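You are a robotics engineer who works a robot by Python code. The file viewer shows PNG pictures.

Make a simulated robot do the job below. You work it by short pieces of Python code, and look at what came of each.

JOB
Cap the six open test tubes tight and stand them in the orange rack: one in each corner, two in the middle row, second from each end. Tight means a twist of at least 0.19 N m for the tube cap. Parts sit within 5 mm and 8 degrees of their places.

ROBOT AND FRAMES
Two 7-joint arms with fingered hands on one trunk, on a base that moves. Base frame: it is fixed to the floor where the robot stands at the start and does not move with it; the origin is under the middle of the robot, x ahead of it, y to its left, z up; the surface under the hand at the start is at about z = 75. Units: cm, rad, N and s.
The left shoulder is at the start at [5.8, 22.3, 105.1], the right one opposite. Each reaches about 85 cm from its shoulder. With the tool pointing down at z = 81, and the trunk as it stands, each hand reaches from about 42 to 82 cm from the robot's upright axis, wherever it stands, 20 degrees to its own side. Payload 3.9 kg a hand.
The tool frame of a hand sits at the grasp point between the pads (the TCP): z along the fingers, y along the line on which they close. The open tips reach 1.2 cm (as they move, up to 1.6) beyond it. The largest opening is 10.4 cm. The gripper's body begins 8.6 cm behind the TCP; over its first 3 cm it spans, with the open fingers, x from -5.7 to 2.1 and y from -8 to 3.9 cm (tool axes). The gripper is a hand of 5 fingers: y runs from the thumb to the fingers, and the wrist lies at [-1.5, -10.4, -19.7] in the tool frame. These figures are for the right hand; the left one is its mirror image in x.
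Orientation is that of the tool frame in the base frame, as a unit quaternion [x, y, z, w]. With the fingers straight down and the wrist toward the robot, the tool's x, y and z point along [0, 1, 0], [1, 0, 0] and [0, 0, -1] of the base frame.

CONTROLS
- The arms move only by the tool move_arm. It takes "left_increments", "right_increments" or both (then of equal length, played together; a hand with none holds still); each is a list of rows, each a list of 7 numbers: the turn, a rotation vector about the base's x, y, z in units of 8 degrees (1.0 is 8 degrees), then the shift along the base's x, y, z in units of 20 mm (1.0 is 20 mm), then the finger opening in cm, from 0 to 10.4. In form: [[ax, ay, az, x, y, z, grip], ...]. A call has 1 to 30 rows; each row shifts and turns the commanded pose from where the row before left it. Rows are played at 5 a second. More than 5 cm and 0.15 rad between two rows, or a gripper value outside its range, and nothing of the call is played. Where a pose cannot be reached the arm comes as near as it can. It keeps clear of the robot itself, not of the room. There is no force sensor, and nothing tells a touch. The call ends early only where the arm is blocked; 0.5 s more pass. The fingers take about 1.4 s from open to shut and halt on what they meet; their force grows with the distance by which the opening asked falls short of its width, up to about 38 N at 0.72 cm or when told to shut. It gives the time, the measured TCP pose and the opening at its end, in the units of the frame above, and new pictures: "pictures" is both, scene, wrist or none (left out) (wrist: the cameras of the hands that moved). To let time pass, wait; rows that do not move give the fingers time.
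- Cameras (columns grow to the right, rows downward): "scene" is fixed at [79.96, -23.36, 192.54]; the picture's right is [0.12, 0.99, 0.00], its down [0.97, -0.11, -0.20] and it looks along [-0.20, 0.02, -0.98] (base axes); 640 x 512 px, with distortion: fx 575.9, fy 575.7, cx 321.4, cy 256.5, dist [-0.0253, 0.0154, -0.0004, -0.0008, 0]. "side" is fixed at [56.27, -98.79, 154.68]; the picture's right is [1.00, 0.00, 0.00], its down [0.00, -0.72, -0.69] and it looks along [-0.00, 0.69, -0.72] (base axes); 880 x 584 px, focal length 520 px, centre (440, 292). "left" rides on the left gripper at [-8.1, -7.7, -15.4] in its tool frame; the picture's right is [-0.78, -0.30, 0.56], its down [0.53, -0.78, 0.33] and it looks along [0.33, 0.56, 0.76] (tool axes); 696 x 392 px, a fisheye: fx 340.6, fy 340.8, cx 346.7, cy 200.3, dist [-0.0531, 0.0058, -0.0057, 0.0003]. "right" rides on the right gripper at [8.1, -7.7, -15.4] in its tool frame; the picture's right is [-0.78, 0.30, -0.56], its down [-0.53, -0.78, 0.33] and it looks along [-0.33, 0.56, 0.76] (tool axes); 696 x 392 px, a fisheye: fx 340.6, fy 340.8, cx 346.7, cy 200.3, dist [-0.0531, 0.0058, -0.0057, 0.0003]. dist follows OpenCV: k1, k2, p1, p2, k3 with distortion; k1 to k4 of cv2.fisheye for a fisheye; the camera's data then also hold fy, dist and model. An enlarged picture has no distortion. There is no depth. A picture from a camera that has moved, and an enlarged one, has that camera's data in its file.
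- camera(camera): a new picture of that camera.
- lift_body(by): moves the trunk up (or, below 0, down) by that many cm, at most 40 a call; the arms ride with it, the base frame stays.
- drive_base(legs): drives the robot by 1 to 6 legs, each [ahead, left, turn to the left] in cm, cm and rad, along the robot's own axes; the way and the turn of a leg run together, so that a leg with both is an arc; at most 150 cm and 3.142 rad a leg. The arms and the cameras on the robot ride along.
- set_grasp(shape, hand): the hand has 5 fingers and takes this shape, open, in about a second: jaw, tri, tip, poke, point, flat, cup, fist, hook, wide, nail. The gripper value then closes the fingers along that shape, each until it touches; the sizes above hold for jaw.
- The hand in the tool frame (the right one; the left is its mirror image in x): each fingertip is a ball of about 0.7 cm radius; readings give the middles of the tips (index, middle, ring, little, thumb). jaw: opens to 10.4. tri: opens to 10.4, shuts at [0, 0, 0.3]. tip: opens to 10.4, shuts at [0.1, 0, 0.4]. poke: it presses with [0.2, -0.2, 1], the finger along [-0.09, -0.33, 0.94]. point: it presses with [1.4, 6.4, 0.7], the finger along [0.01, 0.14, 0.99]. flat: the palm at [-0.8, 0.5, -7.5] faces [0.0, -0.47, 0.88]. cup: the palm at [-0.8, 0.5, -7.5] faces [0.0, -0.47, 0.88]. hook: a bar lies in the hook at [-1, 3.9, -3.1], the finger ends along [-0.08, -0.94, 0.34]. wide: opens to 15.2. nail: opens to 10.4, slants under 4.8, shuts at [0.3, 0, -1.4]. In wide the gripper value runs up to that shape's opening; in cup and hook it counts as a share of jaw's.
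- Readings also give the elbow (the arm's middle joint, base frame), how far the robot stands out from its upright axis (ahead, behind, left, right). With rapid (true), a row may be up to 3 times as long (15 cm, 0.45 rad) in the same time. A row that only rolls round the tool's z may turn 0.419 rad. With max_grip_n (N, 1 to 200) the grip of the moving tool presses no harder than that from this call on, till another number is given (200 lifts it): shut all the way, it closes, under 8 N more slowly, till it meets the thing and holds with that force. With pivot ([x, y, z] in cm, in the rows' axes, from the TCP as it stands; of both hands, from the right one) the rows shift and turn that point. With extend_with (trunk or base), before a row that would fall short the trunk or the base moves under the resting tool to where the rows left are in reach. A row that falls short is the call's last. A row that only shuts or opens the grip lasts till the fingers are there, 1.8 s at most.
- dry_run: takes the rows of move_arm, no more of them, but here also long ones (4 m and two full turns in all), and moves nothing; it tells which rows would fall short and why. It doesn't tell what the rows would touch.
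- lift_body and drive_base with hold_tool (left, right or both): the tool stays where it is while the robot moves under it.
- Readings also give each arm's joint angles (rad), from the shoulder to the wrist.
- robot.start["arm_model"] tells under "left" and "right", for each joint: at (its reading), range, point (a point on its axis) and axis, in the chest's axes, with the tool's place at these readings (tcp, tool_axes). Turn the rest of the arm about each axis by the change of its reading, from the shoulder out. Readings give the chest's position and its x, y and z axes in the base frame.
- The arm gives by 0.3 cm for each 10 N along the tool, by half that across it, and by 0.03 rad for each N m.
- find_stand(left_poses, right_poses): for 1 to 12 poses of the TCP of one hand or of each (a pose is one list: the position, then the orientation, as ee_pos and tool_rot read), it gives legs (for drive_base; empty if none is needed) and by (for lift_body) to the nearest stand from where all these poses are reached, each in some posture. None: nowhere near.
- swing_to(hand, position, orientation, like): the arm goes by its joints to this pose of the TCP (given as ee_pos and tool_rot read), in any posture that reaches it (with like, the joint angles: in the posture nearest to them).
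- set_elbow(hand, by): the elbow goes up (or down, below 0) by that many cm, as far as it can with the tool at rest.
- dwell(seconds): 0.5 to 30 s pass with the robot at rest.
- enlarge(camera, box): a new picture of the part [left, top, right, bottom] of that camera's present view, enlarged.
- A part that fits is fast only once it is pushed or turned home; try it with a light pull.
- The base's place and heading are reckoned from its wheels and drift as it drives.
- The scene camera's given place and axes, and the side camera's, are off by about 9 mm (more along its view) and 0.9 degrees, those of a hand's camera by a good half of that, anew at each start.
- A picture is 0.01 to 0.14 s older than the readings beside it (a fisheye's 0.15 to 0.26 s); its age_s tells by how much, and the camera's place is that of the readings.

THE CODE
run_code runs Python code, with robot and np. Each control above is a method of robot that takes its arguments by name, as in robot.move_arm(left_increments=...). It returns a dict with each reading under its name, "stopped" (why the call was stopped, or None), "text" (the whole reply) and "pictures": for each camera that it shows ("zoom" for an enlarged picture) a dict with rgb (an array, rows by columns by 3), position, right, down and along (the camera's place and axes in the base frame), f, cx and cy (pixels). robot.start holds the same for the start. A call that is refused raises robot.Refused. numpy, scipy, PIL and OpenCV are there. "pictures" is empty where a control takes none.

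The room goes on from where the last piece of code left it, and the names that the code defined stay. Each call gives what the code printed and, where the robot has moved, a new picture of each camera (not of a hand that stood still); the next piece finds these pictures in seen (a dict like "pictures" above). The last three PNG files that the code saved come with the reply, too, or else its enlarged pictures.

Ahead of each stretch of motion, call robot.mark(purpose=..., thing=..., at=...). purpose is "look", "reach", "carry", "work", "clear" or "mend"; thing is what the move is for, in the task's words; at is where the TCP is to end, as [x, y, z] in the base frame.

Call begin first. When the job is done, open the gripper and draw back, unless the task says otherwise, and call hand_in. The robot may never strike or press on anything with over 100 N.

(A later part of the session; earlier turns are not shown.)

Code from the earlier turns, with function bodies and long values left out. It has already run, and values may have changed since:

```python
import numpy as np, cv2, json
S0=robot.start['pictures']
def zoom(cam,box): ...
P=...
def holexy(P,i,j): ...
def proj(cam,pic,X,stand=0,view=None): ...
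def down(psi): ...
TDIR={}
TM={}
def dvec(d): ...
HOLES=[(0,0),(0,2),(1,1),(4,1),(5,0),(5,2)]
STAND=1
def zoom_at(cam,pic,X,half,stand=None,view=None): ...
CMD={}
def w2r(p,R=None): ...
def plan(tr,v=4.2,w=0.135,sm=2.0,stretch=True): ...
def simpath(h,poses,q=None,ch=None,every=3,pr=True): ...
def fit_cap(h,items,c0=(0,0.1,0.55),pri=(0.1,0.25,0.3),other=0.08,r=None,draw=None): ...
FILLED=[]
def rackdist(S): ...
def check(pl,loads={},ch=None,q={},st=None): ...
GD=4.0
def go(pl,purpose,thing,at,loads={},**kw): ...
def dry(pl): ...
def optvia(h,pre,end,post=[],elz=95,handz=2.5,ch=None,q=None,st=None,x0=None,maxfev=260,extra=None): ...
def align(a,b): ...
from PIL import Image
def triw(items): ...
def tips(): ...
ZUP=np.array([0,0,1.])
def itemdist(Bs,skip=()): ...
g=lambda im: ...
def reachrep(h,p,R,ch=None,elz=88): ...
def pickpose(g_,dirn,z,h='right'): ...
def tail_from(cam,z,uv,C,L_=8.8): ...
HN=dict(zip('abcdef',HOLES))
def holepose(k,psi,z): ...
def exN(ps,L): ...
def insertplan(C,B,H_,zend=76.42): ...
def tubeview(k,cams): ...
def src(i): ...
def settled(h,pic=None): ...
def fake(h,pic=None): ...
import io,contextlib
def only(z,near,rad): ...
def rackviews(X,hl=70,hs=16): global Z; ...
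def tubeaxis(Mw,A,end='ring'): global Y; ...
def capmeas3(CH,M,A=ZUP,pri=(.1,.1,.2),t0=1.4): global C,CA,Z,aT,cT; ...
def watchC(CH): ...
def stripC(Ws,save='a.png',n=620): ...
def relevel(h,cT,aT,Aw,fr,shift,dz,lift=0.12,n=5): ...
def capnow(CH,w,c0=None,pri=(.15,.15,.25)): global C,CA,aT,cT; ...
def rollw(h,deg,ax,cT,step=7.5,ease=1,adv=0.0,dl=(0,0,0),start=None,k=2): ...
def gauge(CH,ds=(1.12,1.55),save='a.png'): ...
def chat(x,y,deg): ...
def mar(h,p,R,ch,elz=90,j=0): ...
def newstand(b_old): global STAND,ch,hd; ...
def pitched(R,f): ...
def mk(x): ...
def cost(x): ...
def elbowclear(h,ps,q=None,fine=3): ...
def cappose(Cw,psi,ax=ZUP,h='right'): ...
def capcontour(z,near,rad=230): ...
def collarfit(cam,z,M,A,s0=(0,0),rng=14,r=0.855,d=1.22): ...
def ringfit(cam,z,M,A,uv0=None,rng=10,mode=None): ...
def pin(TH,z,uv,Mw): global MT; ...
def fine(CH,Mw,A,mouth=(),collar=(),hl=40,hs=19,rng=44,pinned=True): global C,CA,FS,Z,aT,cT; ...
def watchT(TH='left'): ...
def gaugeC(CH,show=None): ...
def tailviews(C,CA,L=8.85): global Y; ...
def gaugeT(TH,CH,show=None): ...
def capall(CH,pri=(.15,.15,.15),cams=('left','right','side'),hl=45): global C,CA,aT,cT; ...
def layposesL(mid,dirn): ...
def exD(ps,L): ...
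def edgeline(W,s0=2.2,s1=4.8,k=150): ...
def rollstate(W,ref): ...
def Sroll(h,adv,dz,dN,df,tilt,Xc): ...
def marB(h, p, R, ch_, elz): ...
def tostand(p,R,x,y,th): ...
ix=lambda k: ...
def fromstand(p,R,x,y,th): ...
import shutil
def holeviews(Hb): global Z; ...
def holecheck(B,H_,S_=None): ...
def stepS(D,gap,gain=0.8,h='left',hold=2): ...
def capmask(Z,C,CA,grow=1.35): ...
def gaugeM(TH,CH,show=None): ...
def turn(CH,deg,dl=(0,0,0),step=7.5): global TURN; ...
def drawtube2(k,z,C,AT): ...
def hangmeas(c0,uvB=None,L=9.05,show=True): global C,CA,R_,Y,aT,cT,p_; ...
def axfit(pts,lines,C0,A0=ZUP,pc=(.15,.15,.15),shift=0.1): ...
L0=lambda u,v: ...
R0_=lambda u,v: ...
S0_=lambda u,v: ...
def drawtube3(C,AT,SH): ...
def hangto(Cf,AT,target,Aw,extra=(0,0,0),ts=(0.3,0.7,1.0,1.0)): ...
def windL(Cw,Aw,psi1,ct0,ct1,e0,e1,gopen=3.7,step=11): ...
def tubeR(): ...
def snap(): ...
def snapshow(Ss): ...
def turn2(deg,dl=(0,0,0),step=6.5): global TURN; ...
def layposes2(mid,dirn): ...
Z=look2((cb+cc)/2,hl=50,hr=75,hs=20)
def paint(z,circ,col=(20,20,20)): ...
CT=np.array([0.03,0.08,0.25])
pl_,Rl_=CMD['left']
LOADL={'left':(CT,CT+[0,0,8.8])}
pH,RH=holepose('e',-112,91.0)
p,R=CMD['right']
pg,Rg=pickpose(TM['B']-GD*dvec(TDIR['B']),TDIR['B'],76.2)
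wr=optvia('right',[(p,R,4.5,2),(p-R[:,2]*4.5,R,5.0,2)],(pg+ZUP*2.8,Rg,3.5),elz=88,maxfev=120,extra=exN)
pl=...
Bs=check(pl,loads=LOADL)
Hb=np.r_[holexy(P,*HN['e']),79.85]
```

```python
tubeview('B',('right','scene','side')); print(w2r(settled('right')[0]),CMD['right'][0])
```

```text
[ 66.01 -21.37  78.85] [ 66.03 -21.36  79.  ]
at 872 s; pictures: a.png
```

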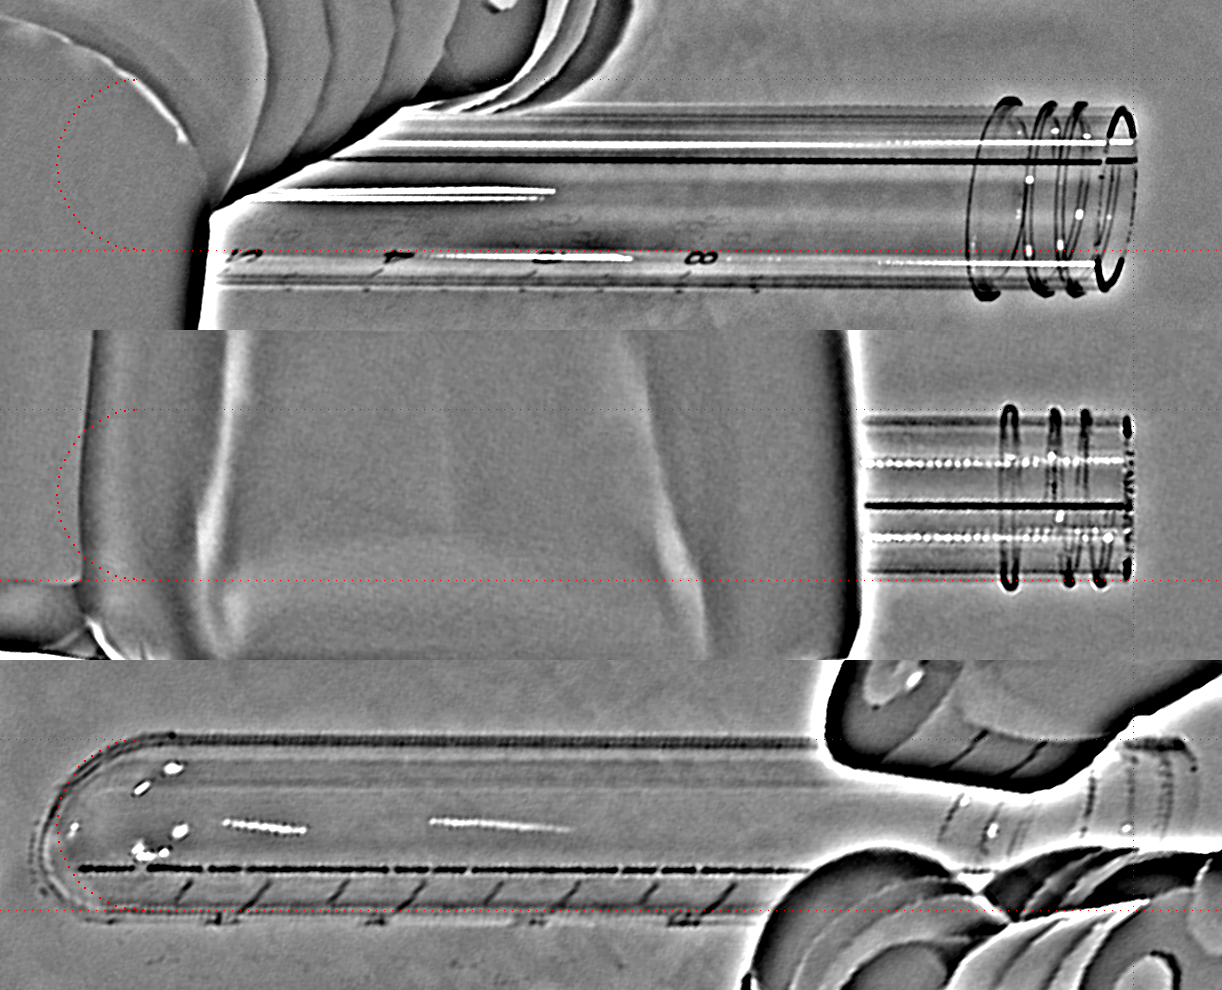

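```python
pg,Rg=pickpose(TM['B']-(GD+0.08)*dvec(TDIR['B'])+dvec(TDIR['B']-90)*0.2,TDIR['B'],76.2); pg=pg+[0.02,0,0.1]
pl=plan({'right':[(pg+ZUP*0.5,Rg,3.1,3),(pg,Rg,3.0,2)]},sm=1.2); go(pl,'reach','test tube',pg)
p_,R_=settled('right'); print(p_); tubeview('B',('right',)); shutil.copy('a.png','b.png'); holeviews(Hb)
```

```text
rows 7 | every row is in reach
right t=873.5 pos [ 66.04 -21.38  76.3 ] err [-0.11  0.17  0.  ] rot err [-0.   -0.    0.01] grip 2.99
[ 66.26 -21.53  76.43]
at 873 s; pictures: scene, right, side, b.png, a.png
```

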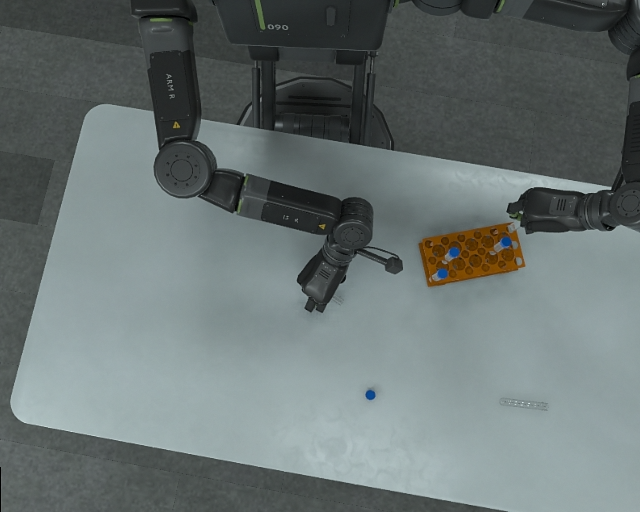

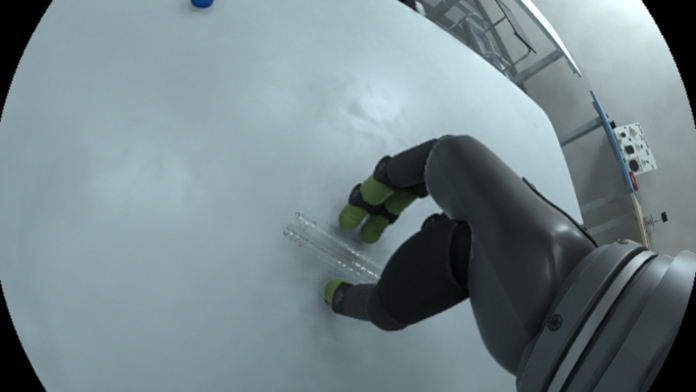

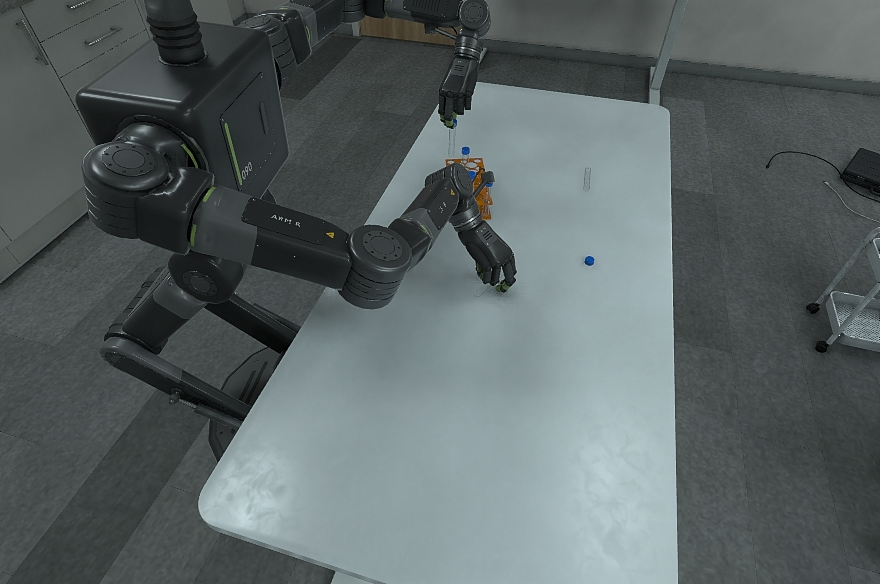

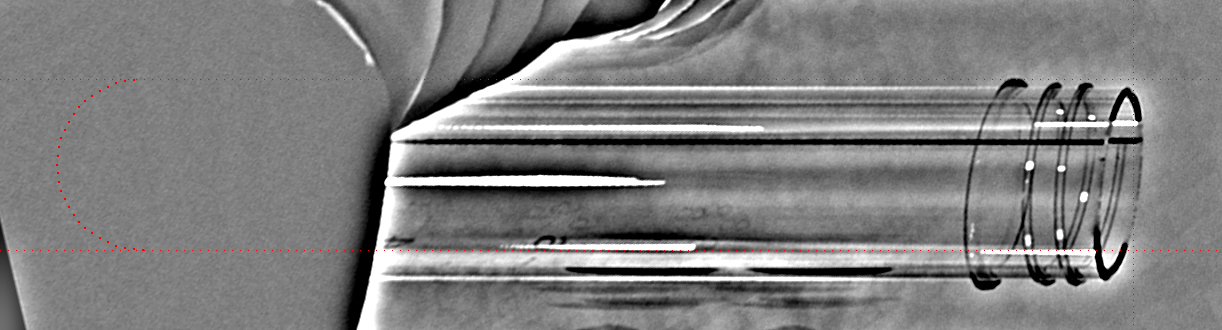

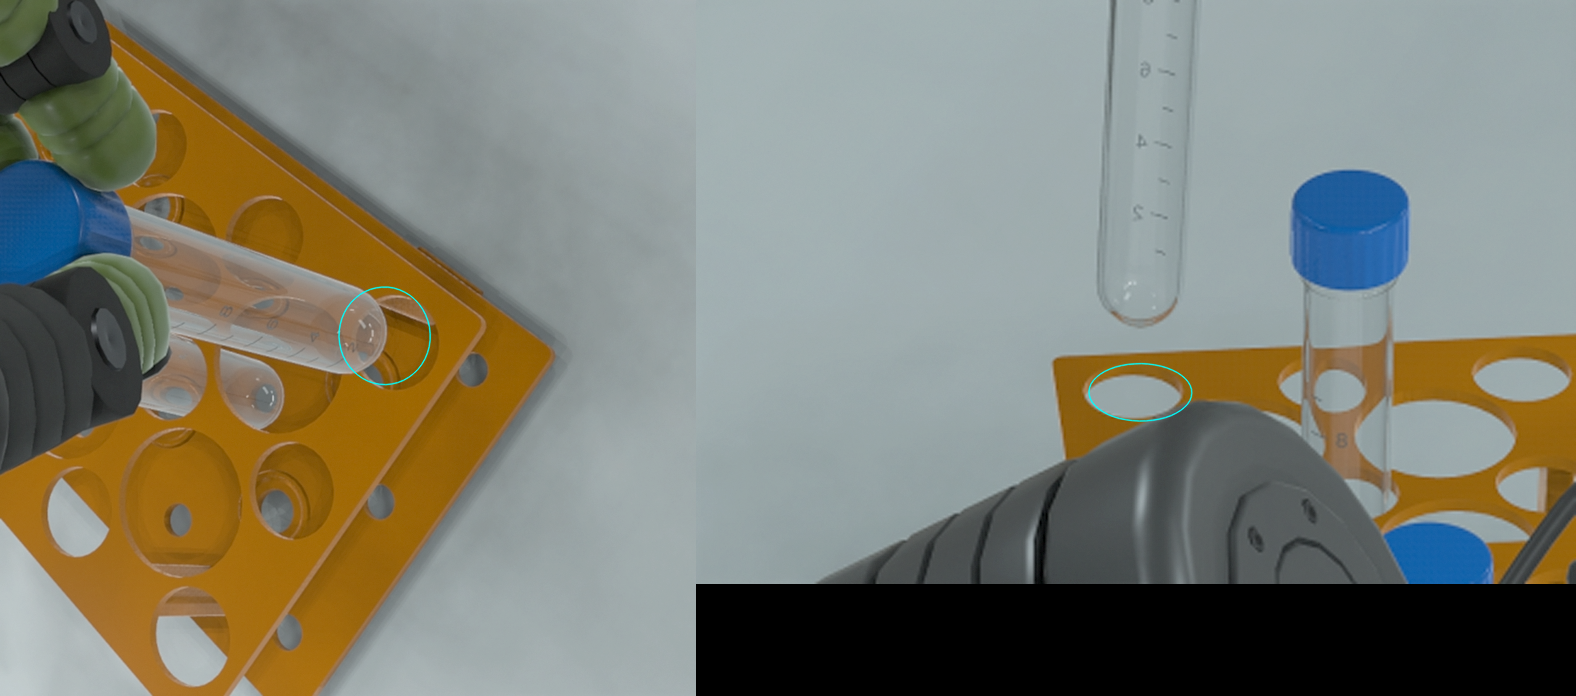

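```python
B=triw([('left',Z['left'],(344,331)),('side',Z['side'],(1140-696,285))]); H_=triw([('left',Z['left'],(392,341)),('side',Z['side'],(1134-696,391))]); print(Hb)
pl_,Rl_=settled('left'); z=zoom('left',[305,205,405,305]); c,a,ims=fit_cap('left',[('left',only(z,(325,365),145))],c0=(0.1,0.0,0.28),pri=(.1,.1,.1),r=fake('left')); C=pl_+Rl_@c
B2=tail_from('left',Z['left'],(344,331),C); B3=tail_from('side',Z['side'],(1140-696,285),C); print('C',C,'B',B,B2,B3,'lean',np.degrees((C-B)[:2]/8.8),np.degrees((C-B2)[:2]/8.8),'len',np.linalg.norm(C-B),'tail-hole',B-H_)
holecheck(B,H_); Image.fromarray(g(ims[0])).save('b.png')
```

```text
tri [57.94 17.54 81.87] resid [0.06, 0.06]
tri [57.84 17.51 79.76] resid [0.04, 0.04]
[57.9  17.34 79.85]
cap centre [0.36 0.2  0.45] +- [0.05 0.06 0.1 ] tilt deg (x,y) [6.9 1.6] +- [1.9 1.6] shifts [-0.  0.] cost 11.0
C [58.25 17.33 90.82] B [57.94 17.54 81.87] [57.97 17.6  82.03] [57.87 17.26 82.03] lean [ 2.06 -1.34] [ 1.84 -1.77] len 8.957043721293198 tail-hole [0.1  0.03 2.11]
at 873 s; pictures: a.png, b.png
```

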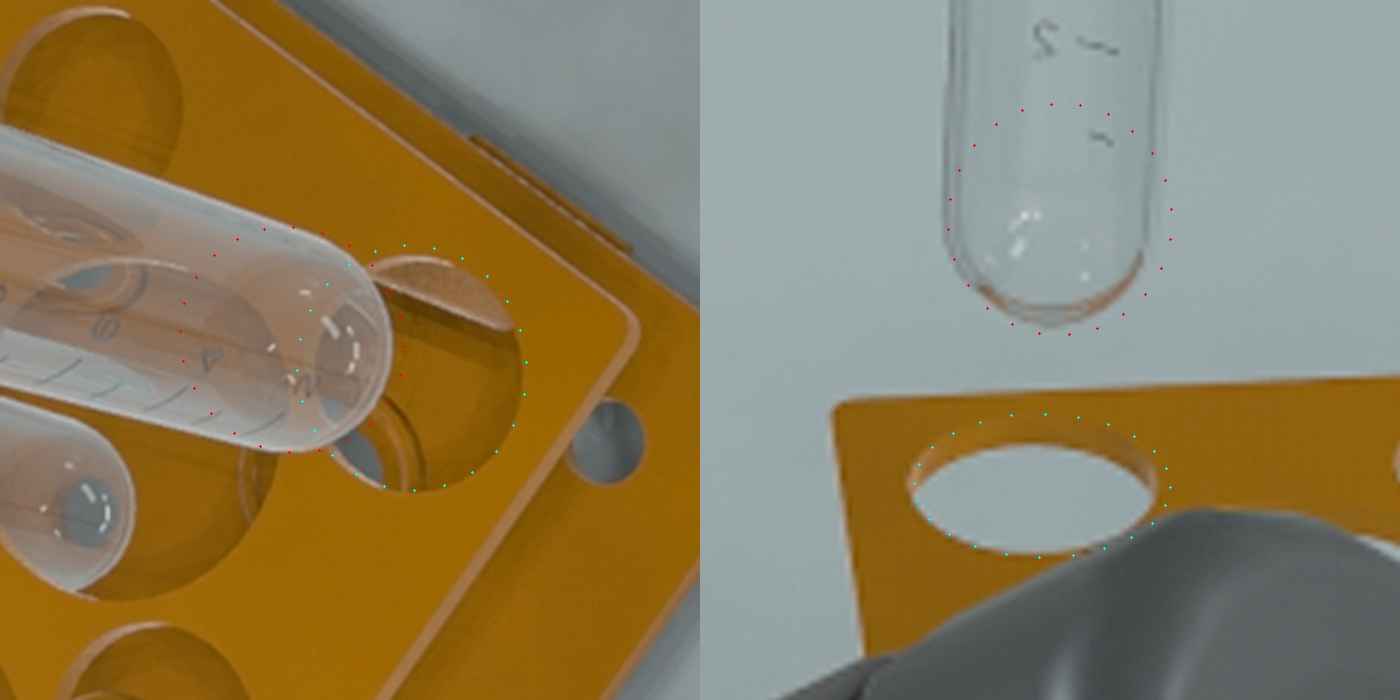

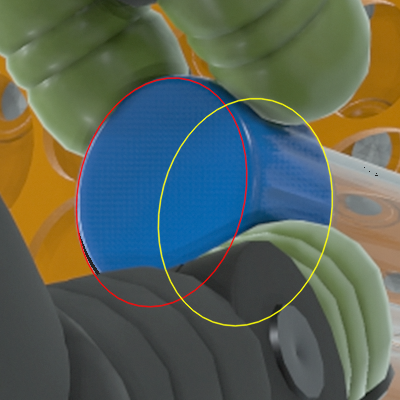

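```python
B=triw([('left',Z['left'],(342,331)),('side',Z['side'],(1139-696,283))]); H_=triw([('left',Z['left'],(392,342)),('side',Z['side'],(1133-696,391))]); print(B-H_)
c=np.array([0.3,0.12,0.38]); C=pl_+Rl_@c; print(C,np.degrees((C-B)[:2]/8.8),np.linalg.norm(C-B))
pl=insertplan(C,B,H_,zend=77.2); Bs=check(pl)
go(pl,'carry','test tube',pl['left'][-1][0]); tips(); Hh=H_.copy(); rackviews(Hh)
```

```text
tri [57.94 17.53 81.92] resid [0.08, 0.08]
tri [57.84 17.52 79.76] resid [0.06, 0.06]
[0.1  0.01 2.16]
[58.23 17.43 90.89] [ 1.94 -0.65] 8.980196279020658
left: arm-table 26.4 hand-table 9.9 rack 2.5(row 9) joint margin 0.46(j6) maxdq 0.02 ikerr 0.000 end q [ 1.67  1.45 -1.84  1.56  2.23 -1.42 -1.83] elbow [ 33.  33. 113.]
left-right clearance [20.3 20.3 20.3 20.4 20.3 20.2 20.1 20.  19.9 19.9 19.9 19.9]
rows 11 | every row is in reach
left t=876.1 pos [57.46 17.69 86.5 ] err [0.04 0.03 0.22] rot err [-0.   -0.01 -0.  ] grip 0.00
left w 0.00 [[-0.92, 0.46, 0.34], [0.83, 0.51, 0.27], [0.0, -0.33, 0.2]]
right w 3.21 [[0.9, 2.14, 0.45], [-0.72, 2.28, 0.37], [0.02, -2.23, 0.32]]
at 876 s; pictures: scene, left, side, a.png
```

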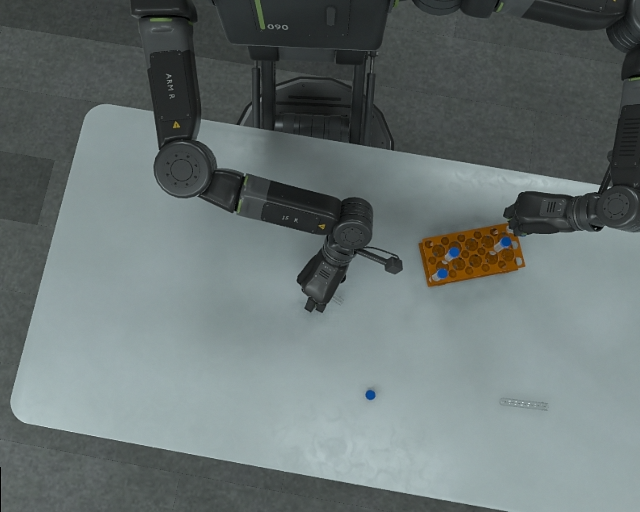

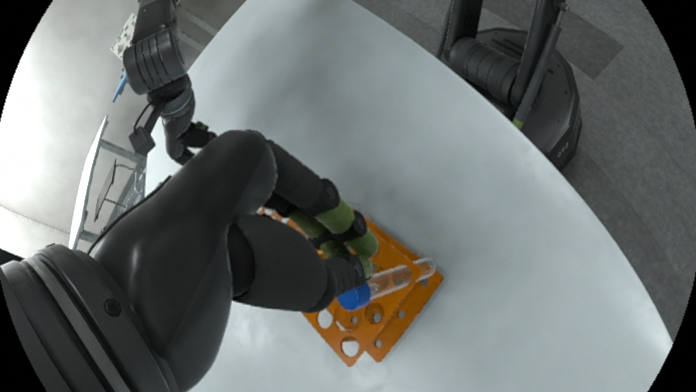

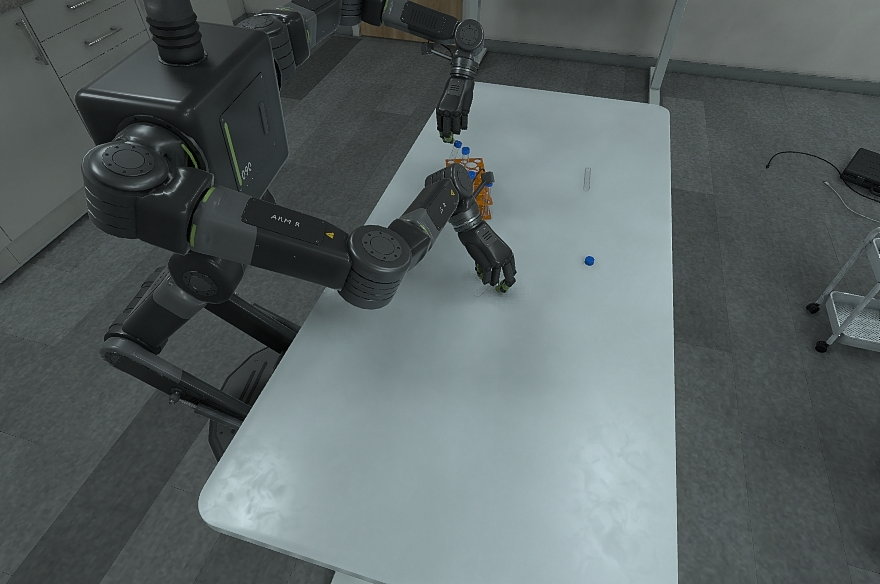

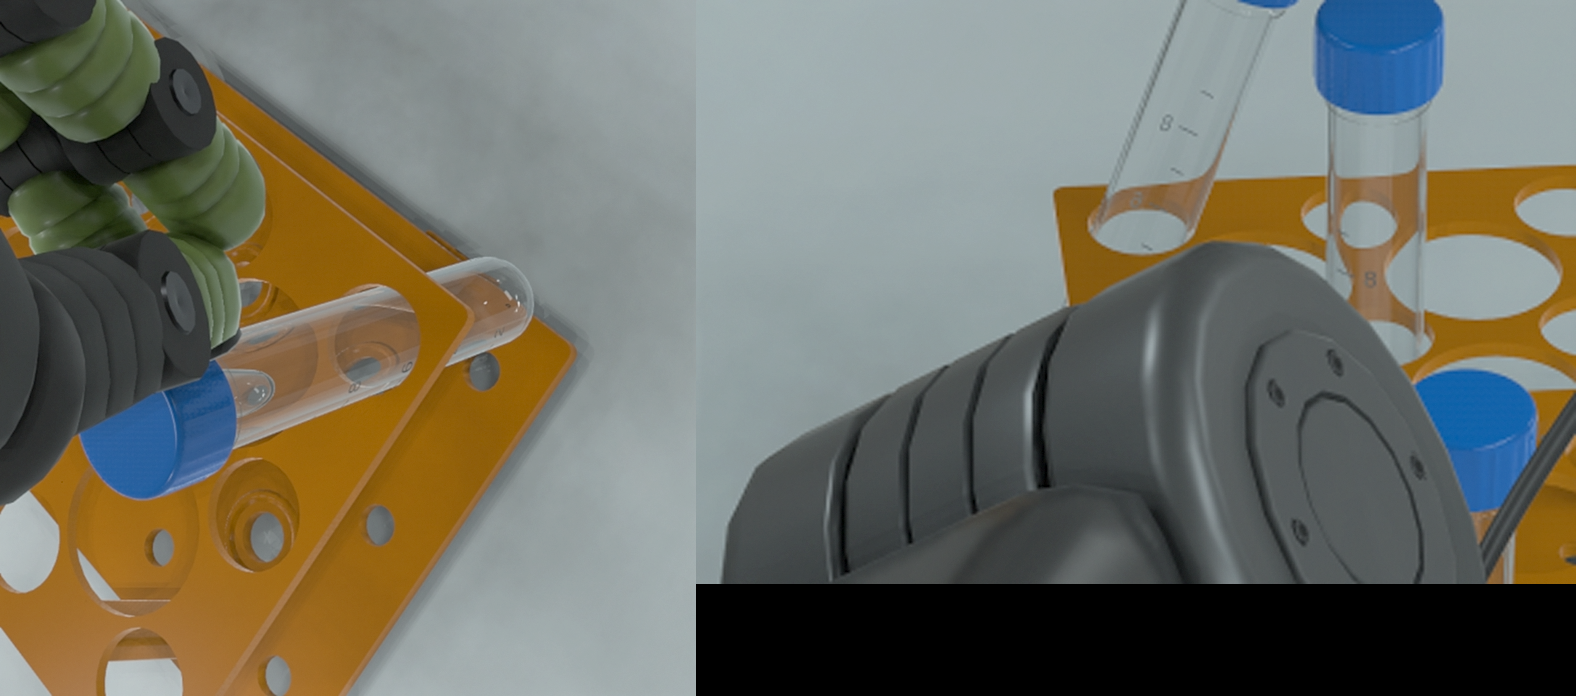

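```python
Z={'left':zoom_at('left',robot.camera(camera='left')['pictures']['left'],Hh+ZUP*2.5,75),'side':zoom_at('side',S0['side'],Hh+ZUP*3.5,22),'scene':zoom_at('scene',S0['scene'],Hh+ZUP*2,30)}
Image.fromarray(np.hstack([cv2.resize(g(Z['left']['rgb']),(584,584)),g(Z['side']['rgb'])[:,148:732],cv2.resize(g(Z['scene']['rgb']),(730,584))])).save('a.png')
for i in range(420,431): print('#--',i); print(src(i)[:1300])
```

```text
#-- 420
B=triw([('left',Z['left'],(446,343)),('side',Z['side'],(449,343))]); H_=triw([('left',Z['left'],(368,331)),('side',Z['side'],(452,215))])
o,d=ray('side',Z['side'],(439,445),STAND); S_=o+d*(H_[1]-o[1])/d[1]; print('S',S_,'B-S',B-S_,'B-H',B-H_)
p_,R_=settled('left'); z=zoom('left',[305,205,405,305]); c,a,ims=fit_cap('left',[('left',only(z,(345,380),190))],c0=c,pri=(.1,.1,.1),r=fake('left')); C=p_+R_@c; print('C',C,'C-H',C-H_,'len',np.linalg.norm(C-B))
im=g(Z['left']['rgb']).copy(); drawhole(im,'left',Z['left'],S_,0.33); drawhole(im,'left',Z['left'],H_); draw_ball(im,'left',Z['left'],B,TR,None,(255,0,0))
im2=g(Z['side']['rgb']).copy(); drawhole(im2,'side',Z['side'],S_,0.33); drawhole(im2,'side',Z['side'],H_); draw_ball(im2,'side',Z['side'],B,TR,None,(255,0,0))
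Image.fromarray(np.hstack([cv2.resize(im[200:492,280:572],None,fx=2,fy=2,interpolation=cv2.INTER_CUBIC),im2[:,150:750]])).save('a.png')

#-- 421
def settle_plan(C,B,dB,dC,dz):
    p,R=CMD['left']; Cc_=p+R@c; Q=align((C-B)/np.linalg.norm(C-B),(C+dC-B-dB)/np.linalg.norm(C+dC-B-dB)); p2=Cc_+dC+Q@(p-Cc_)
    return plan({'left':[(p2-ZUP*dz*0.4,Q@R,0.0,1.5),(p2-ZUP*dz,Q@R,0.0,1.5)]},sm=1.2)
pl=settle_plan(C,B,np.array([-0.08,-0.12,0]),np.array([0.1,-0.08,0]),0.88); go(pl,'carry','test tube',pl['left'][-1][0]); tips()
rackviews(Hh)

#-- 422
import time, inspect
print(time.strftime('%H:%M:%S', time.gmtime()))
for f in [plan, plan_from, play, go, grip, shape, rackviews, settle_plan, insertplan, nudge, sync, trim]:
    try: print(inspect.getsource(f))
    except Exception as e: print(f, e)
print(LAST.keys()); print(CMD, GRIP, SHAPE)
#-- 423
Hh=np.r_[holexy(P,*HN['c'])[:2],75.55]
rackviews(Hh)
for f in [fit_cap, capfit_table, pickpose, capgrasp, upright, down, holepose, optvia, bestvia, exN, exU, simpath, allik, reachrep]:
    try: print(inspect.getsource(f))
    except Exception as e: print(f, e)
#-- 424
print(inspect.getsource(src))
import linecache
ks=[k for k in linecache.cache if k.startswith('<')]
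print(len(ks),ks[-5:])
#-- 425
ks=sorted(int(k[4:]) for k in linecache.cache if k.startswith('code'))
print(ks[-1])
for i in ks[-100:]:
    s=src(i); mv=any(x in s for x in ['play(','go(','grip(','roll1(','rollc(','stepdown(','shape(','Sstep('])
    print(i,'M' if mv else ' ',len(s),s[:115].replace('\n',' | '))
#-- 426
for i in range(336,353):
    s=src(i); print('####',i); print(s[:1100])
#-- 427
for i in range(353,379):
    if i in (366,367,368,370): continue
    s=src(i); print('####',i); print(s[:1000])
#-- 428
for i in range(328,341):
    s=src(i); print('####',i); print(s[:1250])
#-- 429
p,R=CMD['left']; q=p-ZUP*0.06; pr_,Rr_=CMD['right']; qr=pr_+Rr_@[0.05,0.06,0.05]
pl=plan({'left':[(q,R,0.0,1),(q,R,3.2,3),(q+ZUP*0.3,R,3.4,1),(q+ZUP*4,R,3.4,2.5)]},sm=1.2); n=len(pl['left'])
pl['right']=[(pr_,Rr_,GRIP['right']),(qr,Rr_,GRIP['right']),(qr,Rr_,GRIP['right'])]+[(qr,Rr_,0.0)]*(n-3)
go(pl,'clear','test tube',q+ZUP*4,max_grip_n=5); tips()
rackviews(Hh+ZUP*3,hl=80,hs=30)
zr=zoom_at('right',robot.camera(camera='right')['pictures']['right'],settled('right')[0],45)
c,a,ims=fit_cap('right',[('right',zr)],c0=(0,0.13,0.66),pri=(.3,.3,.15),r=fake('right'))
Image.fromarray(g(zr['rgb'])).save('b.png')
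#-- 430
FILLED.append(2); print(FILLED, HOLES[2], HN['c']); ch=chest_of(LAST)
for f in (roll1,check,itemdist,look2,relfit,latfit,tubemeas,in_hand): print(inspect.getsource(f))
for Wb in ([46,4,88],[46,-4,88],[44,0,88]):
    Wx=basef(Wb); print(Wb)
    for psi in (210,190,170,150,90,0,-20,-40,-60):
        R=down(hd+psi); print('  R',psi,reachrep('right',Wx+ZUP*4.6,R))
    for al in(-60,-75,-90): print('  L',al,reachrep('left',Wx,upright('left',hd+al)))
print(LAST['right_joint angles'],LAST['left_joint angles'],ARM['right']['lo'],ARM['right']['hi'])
at 876 s; pictures: a.png
```

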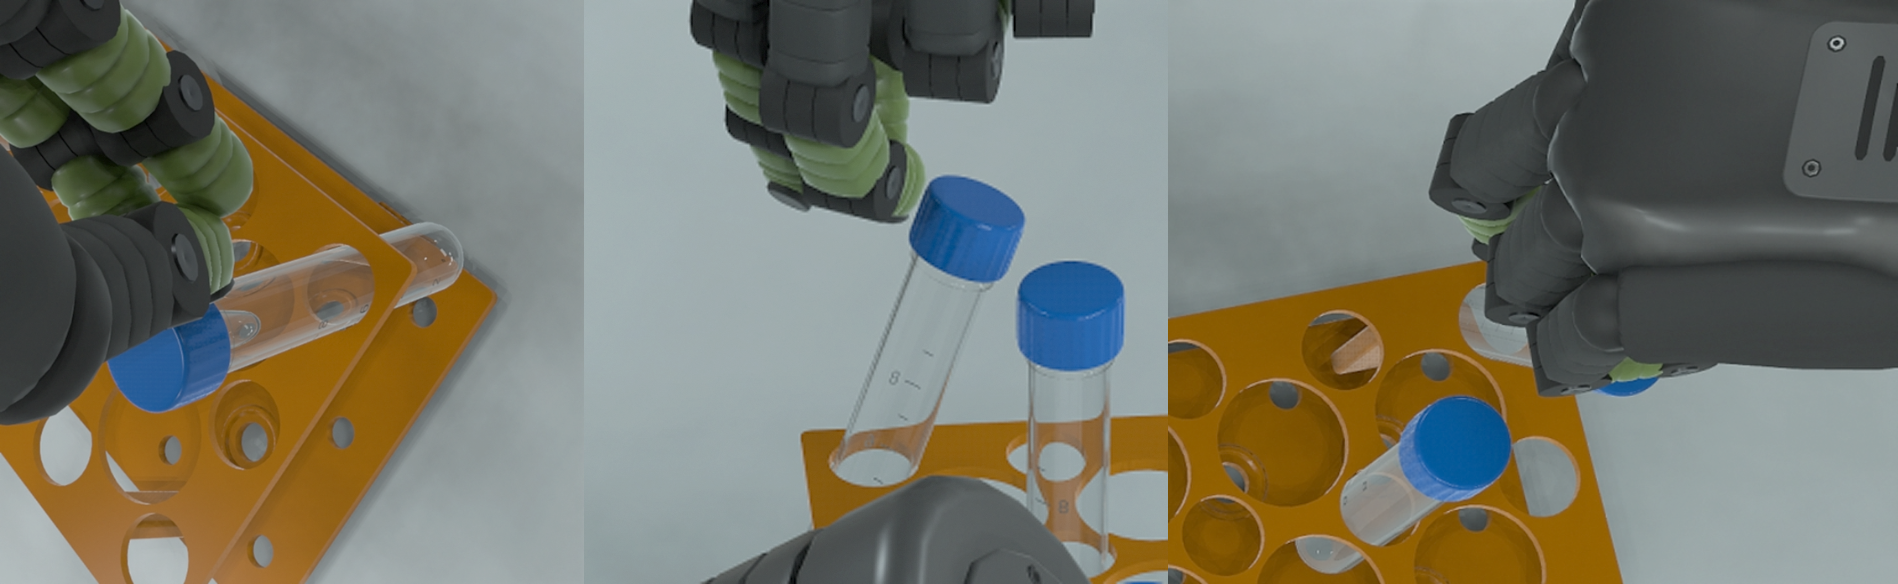

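```python
k=696/584
C=triw([('left',Z['left'],(172*k,357*k)),('side',Z['side'],(967-584+148,229))]); H_=triw([('left',Z['left'],(331*k,287*k)),('side',Z['side'],(877-584+148,461))])
B=tail_from('left',Z['left'],(430*k,256*k),C); print('C',C,'H',H_,'B',B,'axis',(C-B)/8.8,'line at hole height',B+(C-B)*(H_[2]-B[2])/(C[2]-B[2]))
p_,R_=settled('left'); print(p_,R_.T@(C-p_))
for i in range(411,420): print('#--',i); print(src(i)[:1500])
```

```text
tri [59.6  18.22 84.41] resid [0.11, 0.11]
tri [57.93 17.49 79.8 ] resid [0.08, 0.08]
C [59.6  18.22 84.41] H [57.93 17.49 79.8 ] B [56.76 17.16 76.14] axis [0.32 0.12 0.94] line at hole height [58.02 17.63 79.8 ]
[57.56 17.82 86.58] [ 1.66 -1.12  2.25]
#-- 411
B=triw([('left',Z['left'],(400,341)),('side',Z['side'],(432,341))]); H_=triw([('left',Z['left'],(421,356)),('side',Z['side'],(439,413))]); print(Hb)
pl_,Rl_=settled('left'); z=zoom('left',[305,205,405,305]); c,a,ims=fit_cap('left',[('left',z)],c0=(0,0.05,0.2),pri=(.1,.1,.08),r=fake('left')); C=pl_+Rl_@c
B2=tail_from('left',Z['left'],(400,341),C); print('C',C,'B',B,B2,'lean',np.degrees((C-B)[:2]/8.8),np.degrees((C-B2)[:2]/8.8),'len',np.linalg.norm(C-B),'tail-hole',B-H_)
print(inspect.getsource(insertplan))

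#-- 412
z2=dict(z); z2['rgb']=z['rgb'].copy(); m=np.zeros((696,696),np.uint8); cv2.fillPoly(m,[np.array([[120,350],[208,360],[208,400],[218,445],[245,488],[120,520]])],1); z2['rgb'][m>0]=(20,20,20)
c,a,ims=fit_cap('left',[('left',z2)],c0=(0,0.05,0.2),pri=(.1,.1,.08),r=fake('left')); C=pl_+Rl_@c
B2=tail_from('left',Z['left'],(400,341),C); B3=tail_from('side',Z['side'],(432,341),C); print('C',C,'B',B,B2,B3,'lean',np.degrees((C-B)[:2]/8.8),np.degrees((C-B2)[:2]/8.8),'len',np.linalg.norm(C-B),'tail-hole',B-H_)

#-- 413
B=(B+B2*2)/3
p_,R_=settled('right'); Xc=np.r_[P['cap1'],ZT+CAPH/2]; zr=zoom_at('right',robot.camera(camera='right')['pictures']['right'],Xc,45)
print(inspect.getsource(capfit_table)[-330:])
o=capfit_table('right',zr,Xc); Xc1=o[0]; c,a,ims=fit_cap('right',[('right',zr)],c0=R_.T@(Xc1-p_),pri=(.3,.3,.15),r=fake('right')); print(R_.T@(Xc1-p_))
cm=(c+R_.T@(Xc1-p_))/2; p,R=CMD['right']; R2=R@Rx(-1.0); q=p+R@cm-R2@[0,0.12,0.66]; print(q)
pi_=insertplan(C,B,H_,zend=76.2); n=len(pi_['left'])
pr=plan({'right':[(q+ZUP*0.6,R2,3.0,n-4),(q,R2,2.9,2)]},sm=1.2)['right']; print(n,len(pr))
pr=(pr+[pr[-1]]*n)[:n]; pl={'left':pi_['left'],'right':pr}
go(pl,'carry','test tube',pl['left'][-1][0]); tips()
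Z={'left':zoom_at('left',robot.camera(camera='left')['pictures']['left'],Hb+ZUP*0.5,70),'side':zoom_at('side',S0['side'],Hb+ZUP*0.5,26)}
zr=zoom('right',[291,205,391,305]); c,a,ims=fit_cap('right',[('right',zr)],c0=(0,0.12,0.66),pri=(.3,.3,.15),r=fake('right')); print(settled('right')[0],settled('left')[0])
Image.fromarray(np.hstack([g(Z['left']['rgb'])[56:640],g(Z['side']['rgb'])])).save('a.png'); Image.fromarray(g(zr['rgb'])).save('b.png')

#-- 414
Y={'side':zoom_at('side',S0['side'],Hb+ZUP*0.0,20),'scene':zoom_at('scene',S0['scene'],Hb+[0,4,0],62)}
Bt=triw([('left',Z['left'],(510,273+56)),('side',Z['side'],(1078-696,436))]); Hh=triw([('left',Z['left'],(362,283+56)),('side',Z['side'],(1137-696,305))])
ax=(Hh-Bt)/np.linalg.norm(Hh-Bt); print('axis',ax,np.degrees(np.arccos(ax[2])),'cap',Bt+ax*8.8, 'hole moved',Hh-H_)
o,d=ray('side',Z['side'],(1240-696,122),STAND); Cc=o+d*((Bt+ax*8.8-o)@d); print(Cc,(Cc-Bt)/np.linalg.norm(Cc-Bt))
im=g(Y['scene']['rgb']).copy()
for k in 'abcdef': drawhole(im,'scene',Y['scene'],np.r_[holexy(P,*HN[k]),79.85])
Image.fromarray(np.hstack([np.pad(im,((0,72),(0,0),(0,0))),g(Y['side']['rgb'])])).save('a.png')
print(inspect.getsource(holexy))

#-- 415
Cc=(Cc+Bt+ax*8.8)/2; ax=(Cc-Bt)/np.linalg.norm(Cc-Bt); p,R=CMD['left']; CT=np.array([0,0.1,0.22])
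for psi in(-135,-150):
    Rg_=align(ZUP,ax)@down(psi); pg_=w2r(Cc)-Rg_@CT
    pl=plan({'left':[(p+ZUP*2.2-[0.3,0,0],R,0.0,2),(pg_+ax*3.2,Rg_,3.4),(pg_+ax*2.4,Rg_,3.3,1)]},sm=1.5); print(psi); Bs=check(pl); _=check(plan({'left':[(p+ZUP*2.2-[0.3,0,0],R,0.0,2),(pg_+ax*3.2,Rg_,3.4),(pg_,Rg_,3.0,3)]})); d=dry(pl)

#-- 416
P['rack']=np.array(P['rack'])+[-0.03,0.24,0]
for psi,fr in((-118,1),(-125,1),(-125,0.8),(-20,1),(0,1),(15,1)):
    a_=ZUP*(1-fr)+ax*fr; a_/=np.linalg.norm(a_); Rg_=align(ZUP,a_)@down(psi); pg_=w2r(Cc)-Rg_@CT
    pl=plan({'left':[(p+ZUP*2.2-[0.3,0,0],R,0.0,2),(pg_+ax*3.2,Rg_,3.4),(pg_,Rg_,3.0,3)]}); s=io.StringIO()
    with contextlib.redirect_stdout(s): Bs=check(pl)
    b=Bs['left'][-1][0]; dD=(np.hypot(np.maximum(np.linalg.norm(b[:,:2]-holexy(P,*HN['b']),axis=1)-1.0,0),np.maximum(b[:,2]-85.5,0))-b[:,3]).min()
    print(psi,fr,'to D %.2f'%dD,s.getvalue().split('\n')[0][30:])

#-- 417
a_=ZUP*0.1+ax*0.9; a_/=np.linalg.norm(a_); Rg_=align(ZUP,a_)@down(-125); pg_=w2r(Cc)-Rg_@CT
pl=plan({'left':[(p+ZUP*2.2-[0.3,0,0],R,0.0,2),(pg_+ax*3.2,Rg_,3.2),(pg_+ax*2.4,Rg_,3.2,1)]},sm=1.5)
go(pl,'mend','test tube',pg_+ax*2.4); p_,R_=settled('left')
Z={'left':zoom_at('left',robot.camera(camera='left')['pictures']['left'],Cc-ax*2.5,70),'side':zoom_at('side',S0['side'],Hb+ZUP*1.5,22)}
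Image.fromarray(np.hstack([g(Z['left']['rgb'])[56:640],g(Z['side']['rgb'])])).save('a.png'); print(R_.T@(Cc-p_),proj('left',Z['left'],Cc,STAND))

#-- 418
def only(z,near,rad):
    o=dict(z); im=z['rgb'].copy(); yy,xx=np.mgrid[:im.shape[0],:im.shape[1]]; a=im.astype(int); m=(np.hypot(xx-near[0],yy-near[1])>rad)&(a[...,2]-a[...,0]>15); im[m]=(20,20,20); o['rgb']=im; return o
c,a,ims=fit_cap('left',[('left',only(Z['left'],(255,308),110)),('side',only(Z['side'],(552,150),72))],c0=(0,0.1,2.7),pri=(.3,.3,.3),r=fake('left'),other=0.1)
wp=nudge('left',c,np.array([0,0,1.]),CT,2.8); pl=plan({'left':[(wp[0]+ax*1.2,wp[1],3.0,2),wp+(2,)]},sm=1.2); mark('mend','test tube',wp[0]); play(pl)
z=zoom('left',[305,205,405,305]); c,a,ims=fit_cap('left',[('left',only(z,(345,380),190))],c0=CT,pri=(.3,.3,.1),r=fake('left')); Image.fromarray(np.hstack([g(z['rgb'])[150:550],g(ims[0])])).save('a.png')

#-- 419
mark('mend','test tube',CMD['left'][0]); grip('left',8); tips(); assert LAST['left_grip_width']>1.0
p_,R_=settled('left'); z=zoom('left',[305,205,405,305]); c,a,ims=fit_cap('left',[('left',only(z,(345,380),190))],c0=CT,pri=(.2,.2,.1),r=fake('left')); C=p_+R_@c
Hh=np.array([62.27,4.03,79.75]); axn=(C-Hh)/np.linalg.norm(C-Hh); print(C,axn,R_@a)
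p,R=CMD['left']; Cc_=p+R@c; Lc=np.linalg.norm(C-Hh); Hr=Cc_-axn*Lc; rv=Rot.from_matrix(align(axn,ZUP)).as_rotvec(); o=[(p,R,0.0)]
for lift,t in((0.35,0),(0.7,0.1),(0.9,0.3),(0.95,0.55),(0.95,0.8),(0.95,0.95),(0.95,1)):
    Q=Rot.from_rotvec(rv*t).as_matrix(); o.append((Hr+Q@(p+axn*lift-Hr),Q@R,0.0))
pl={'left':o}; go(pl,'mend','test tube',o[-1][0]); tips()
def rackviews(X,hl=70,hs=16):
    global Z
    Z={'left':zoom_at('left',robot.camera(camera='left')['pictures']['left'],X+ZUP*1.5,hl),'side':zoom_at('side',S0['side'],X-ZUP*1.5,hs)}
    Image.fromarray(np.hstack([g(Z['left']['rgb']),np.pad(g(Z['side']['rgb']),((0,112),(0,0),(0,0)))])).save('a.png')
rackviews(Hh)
at 876 s; pictures: none, as the robot has not moved
```

```python
Cc=C.copy(); Hh=H_.copy(); ax=(Cc-B)/np.linalg.norm(Cc-B); p,R=CMD['left']; CT=np.array([-0.04,0.08,0.25])
print(holexy(P,*HN['d']))
for psi,fr in((-150,1),(-140,1),(-130,1),(-120,1),(-110,1),(-130,0.8),(-120,0.8),(-60,1),(-40,1),(-20,1)):
    a_=ZUP*(1-fr)+ax*fr; a_/=np.linalg.norm(a_); Rg_=align(ZUP,a_)@down(psi); pg_=w2r(Cc)-Rg_@CT
    pl=plan({'left':[(p+ZUP*1.6-[0.3,0,0],R,0.0,2),(pg_+ax*3.2,Rg_,3.3),(pg_,Rg_,3.0,3)]}); s=io.StringIO()
    with contextlib.redirect_stdout(s): Bs=check(pl)
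    dD=min((np.hypot(np.maximum(np.linalg.norm(b[0][:,:2]-holexy(P,*HN['d']),axis=1)-1.0,0),np.maximum(b[0][:,2]-85.5,0))-b[0][:,3]).min() for b in Bs['left'])
    print(psi,fr,'to neighbour %.2f'%dD,s.getvalue().split('\n')[0][30:])
```

```text
[61.55 14.16]
-150 1 to neighbour 2.19 e 7.8 rack 2.2(row 13) joint margin 0.05(j3) maxdq 0.40 ikerr 0.057 end q [ 1.73  0.82 -2.51  0.83  2.66 -1.95 -2.7 ] elbow [ 49.  21. 114.]
-140 1 to neighbour 1.79 e 7.8 rack 1.8(row 10) joint margin 0.06(j6) maxdq 0.50 ikerr 0.008 end q [ 1.71  0.87 -2.44  0.84  2.67 -1.92 -2.53] elbow [ 48.  22. 114.]
-130 1 to neighbour 1.40 e 7.8 rack 1.4(row 9) joint margin 0.05(j6) maxdq 0.20 ikerr 0.000 end q [ 1.58  0.99 -2.07  0.87  2.52 -1.91 -2.26] elbow [ 46.  25. 112.]
-120 1 to neighbour 0.93 e 7.9 rack 0.9(row 9) joint margin 0.10(j6) maxdq 0.22 ikerr 0.000 end q [ 1.49  1.06 -1.86  0.92  2.45 -1.86 -2.06] elbow [ 44.  27. 111.]
-110 1 to neighbour 0.47 e 8.0 rack 0.5(row 10) joint margin 0.20(j6) maxdq 0.21 ikerr 0.000 end q [ 1.51  1.13 -1.86  0.99  2.48 -1.76 -1.9 ] elbow [ 42.  28. 111.]
-130 0.8 to neighbour 1.41 e 8.0 rack 1.4(row 9) joint margin 0.09(j6) maxdq 0.18 ikerr 0.000 end q [ 1.52  1.07 -1.86  0.98  2.37 -1.87 -2.19] elbow [ 44.  27. 111.]
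-120 0.8 to neighbour 0.97 e 8.0 rack 1.0(row 9) joint margin 0.18(j6) maxdq 0.21 ikerr 0.000 end q [ 1.52  1.12 -1.86  1.02  2.41 -1.79 -2.04] elbow [ 42.  28. 111.]
-60 1 to neighbour -0.10 e 8.1 rack -0.1(row 15) joint margin 0.54(j5) maxdq 0.11 ikerr 0.000 end q [ 1.61  1.44 -1.88  1.43  2.33 -1.18 -1.04] elbow [ 33.  33. 113.]
-40 1 to neighbour -0.29 e 7.9 rack -0.3(row 17) joint margin 0.57(j6) maxdq 0.14 ikerr 0.000 end q [ 1.65  1.53 -1.87  1.61  2.09 -1.01 -0.58] elbow [ 30.  34. 113.]
-20 1 to neighbour 0.55 e 7.7 rack 0.5(row 20) joint margin 0.57(j6) maxdq 0.16 ikerr 0.000 end q [ 1.66  1.59 -1.85  1.77  1.76 -0.94 -0.03] elbow [ 29.  34. 113.]
at 876 s; pictures: none, as the robot has not moved
```

```python
a_=ZUP*0.13+ax*0.87; a_/=np.linalg.norm(a_); Rg_=align(ZUP,a_)@down(-122); pg_=w2r(Cc)-Rg_@CT
pl=plan({'left':[(p+ZUP*1.5-[0.2,0,0],R,0.0,1.5),(pg_+ax*3.3,Rg_,3.2,3),(pg_+ax*2.4,Rg_,3.2,1.5)]},sm=1.3); Bs=check(pl)
dC=[(np.linalg.norm(b[0][:,:3]-w2r(Cc),axis=1)-b[0][:,3]-1.1).min() for b in Bs['left']]; print(np.round(dC,2)); d=dry(pl)
assert min(dC[1:])>dC[0]-0.05
go(pl,'mend','test tube',pg_+ax*2.4); p_,R_=settled('left')
Z={'left':zoom_at('left',robot.camera(camera='left')['pictures']['left'],Cc-ax*2.5,70),'side':zoom_at('side',S0['side'],Hh+ZUP*3.5,22)}
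Image.fromarray(np.hstack([g(Z['left']['rgb'])[56:640],g(Z['side']['rgb'])])).save('a.png'); print(R_.T@(Cc-p_),proj('left',Z['left'],Cc,STAND),proj('side',Z['side'],Cc,STAND))
```

```text
left: arm-table 23.4 hand-table 10.1 rack 1.4(row 8) joint margin 0.12(j6) maxdq 0.20 ikerr 0.000 end q [ 1.55  1.08 -1.85  0.95  2.42 -1.88 -2.05] elbow [ 43.  27. 112.]
left-right clearance [19.9 19.9 20.  20.2 20.4 20.6 20.7 20.7 20.7]
[0.37 0.65 1.33 1.36 1.22 1.65 1.84 1.49 1.35]
rows 8 | every row is in reach
rows 8 | every row is in reach
left t=878.3 pos [60.46 18.74 87.08] err [0.07 0.06 0.21] rot err [ 0.   -0.01  0.  ] grip 3.09
[-0.15  0.27  2.97] [[244.35 296.01]] [[536.66 226.89]]
at 878 s; pictures: scene, left, side, a.png
```

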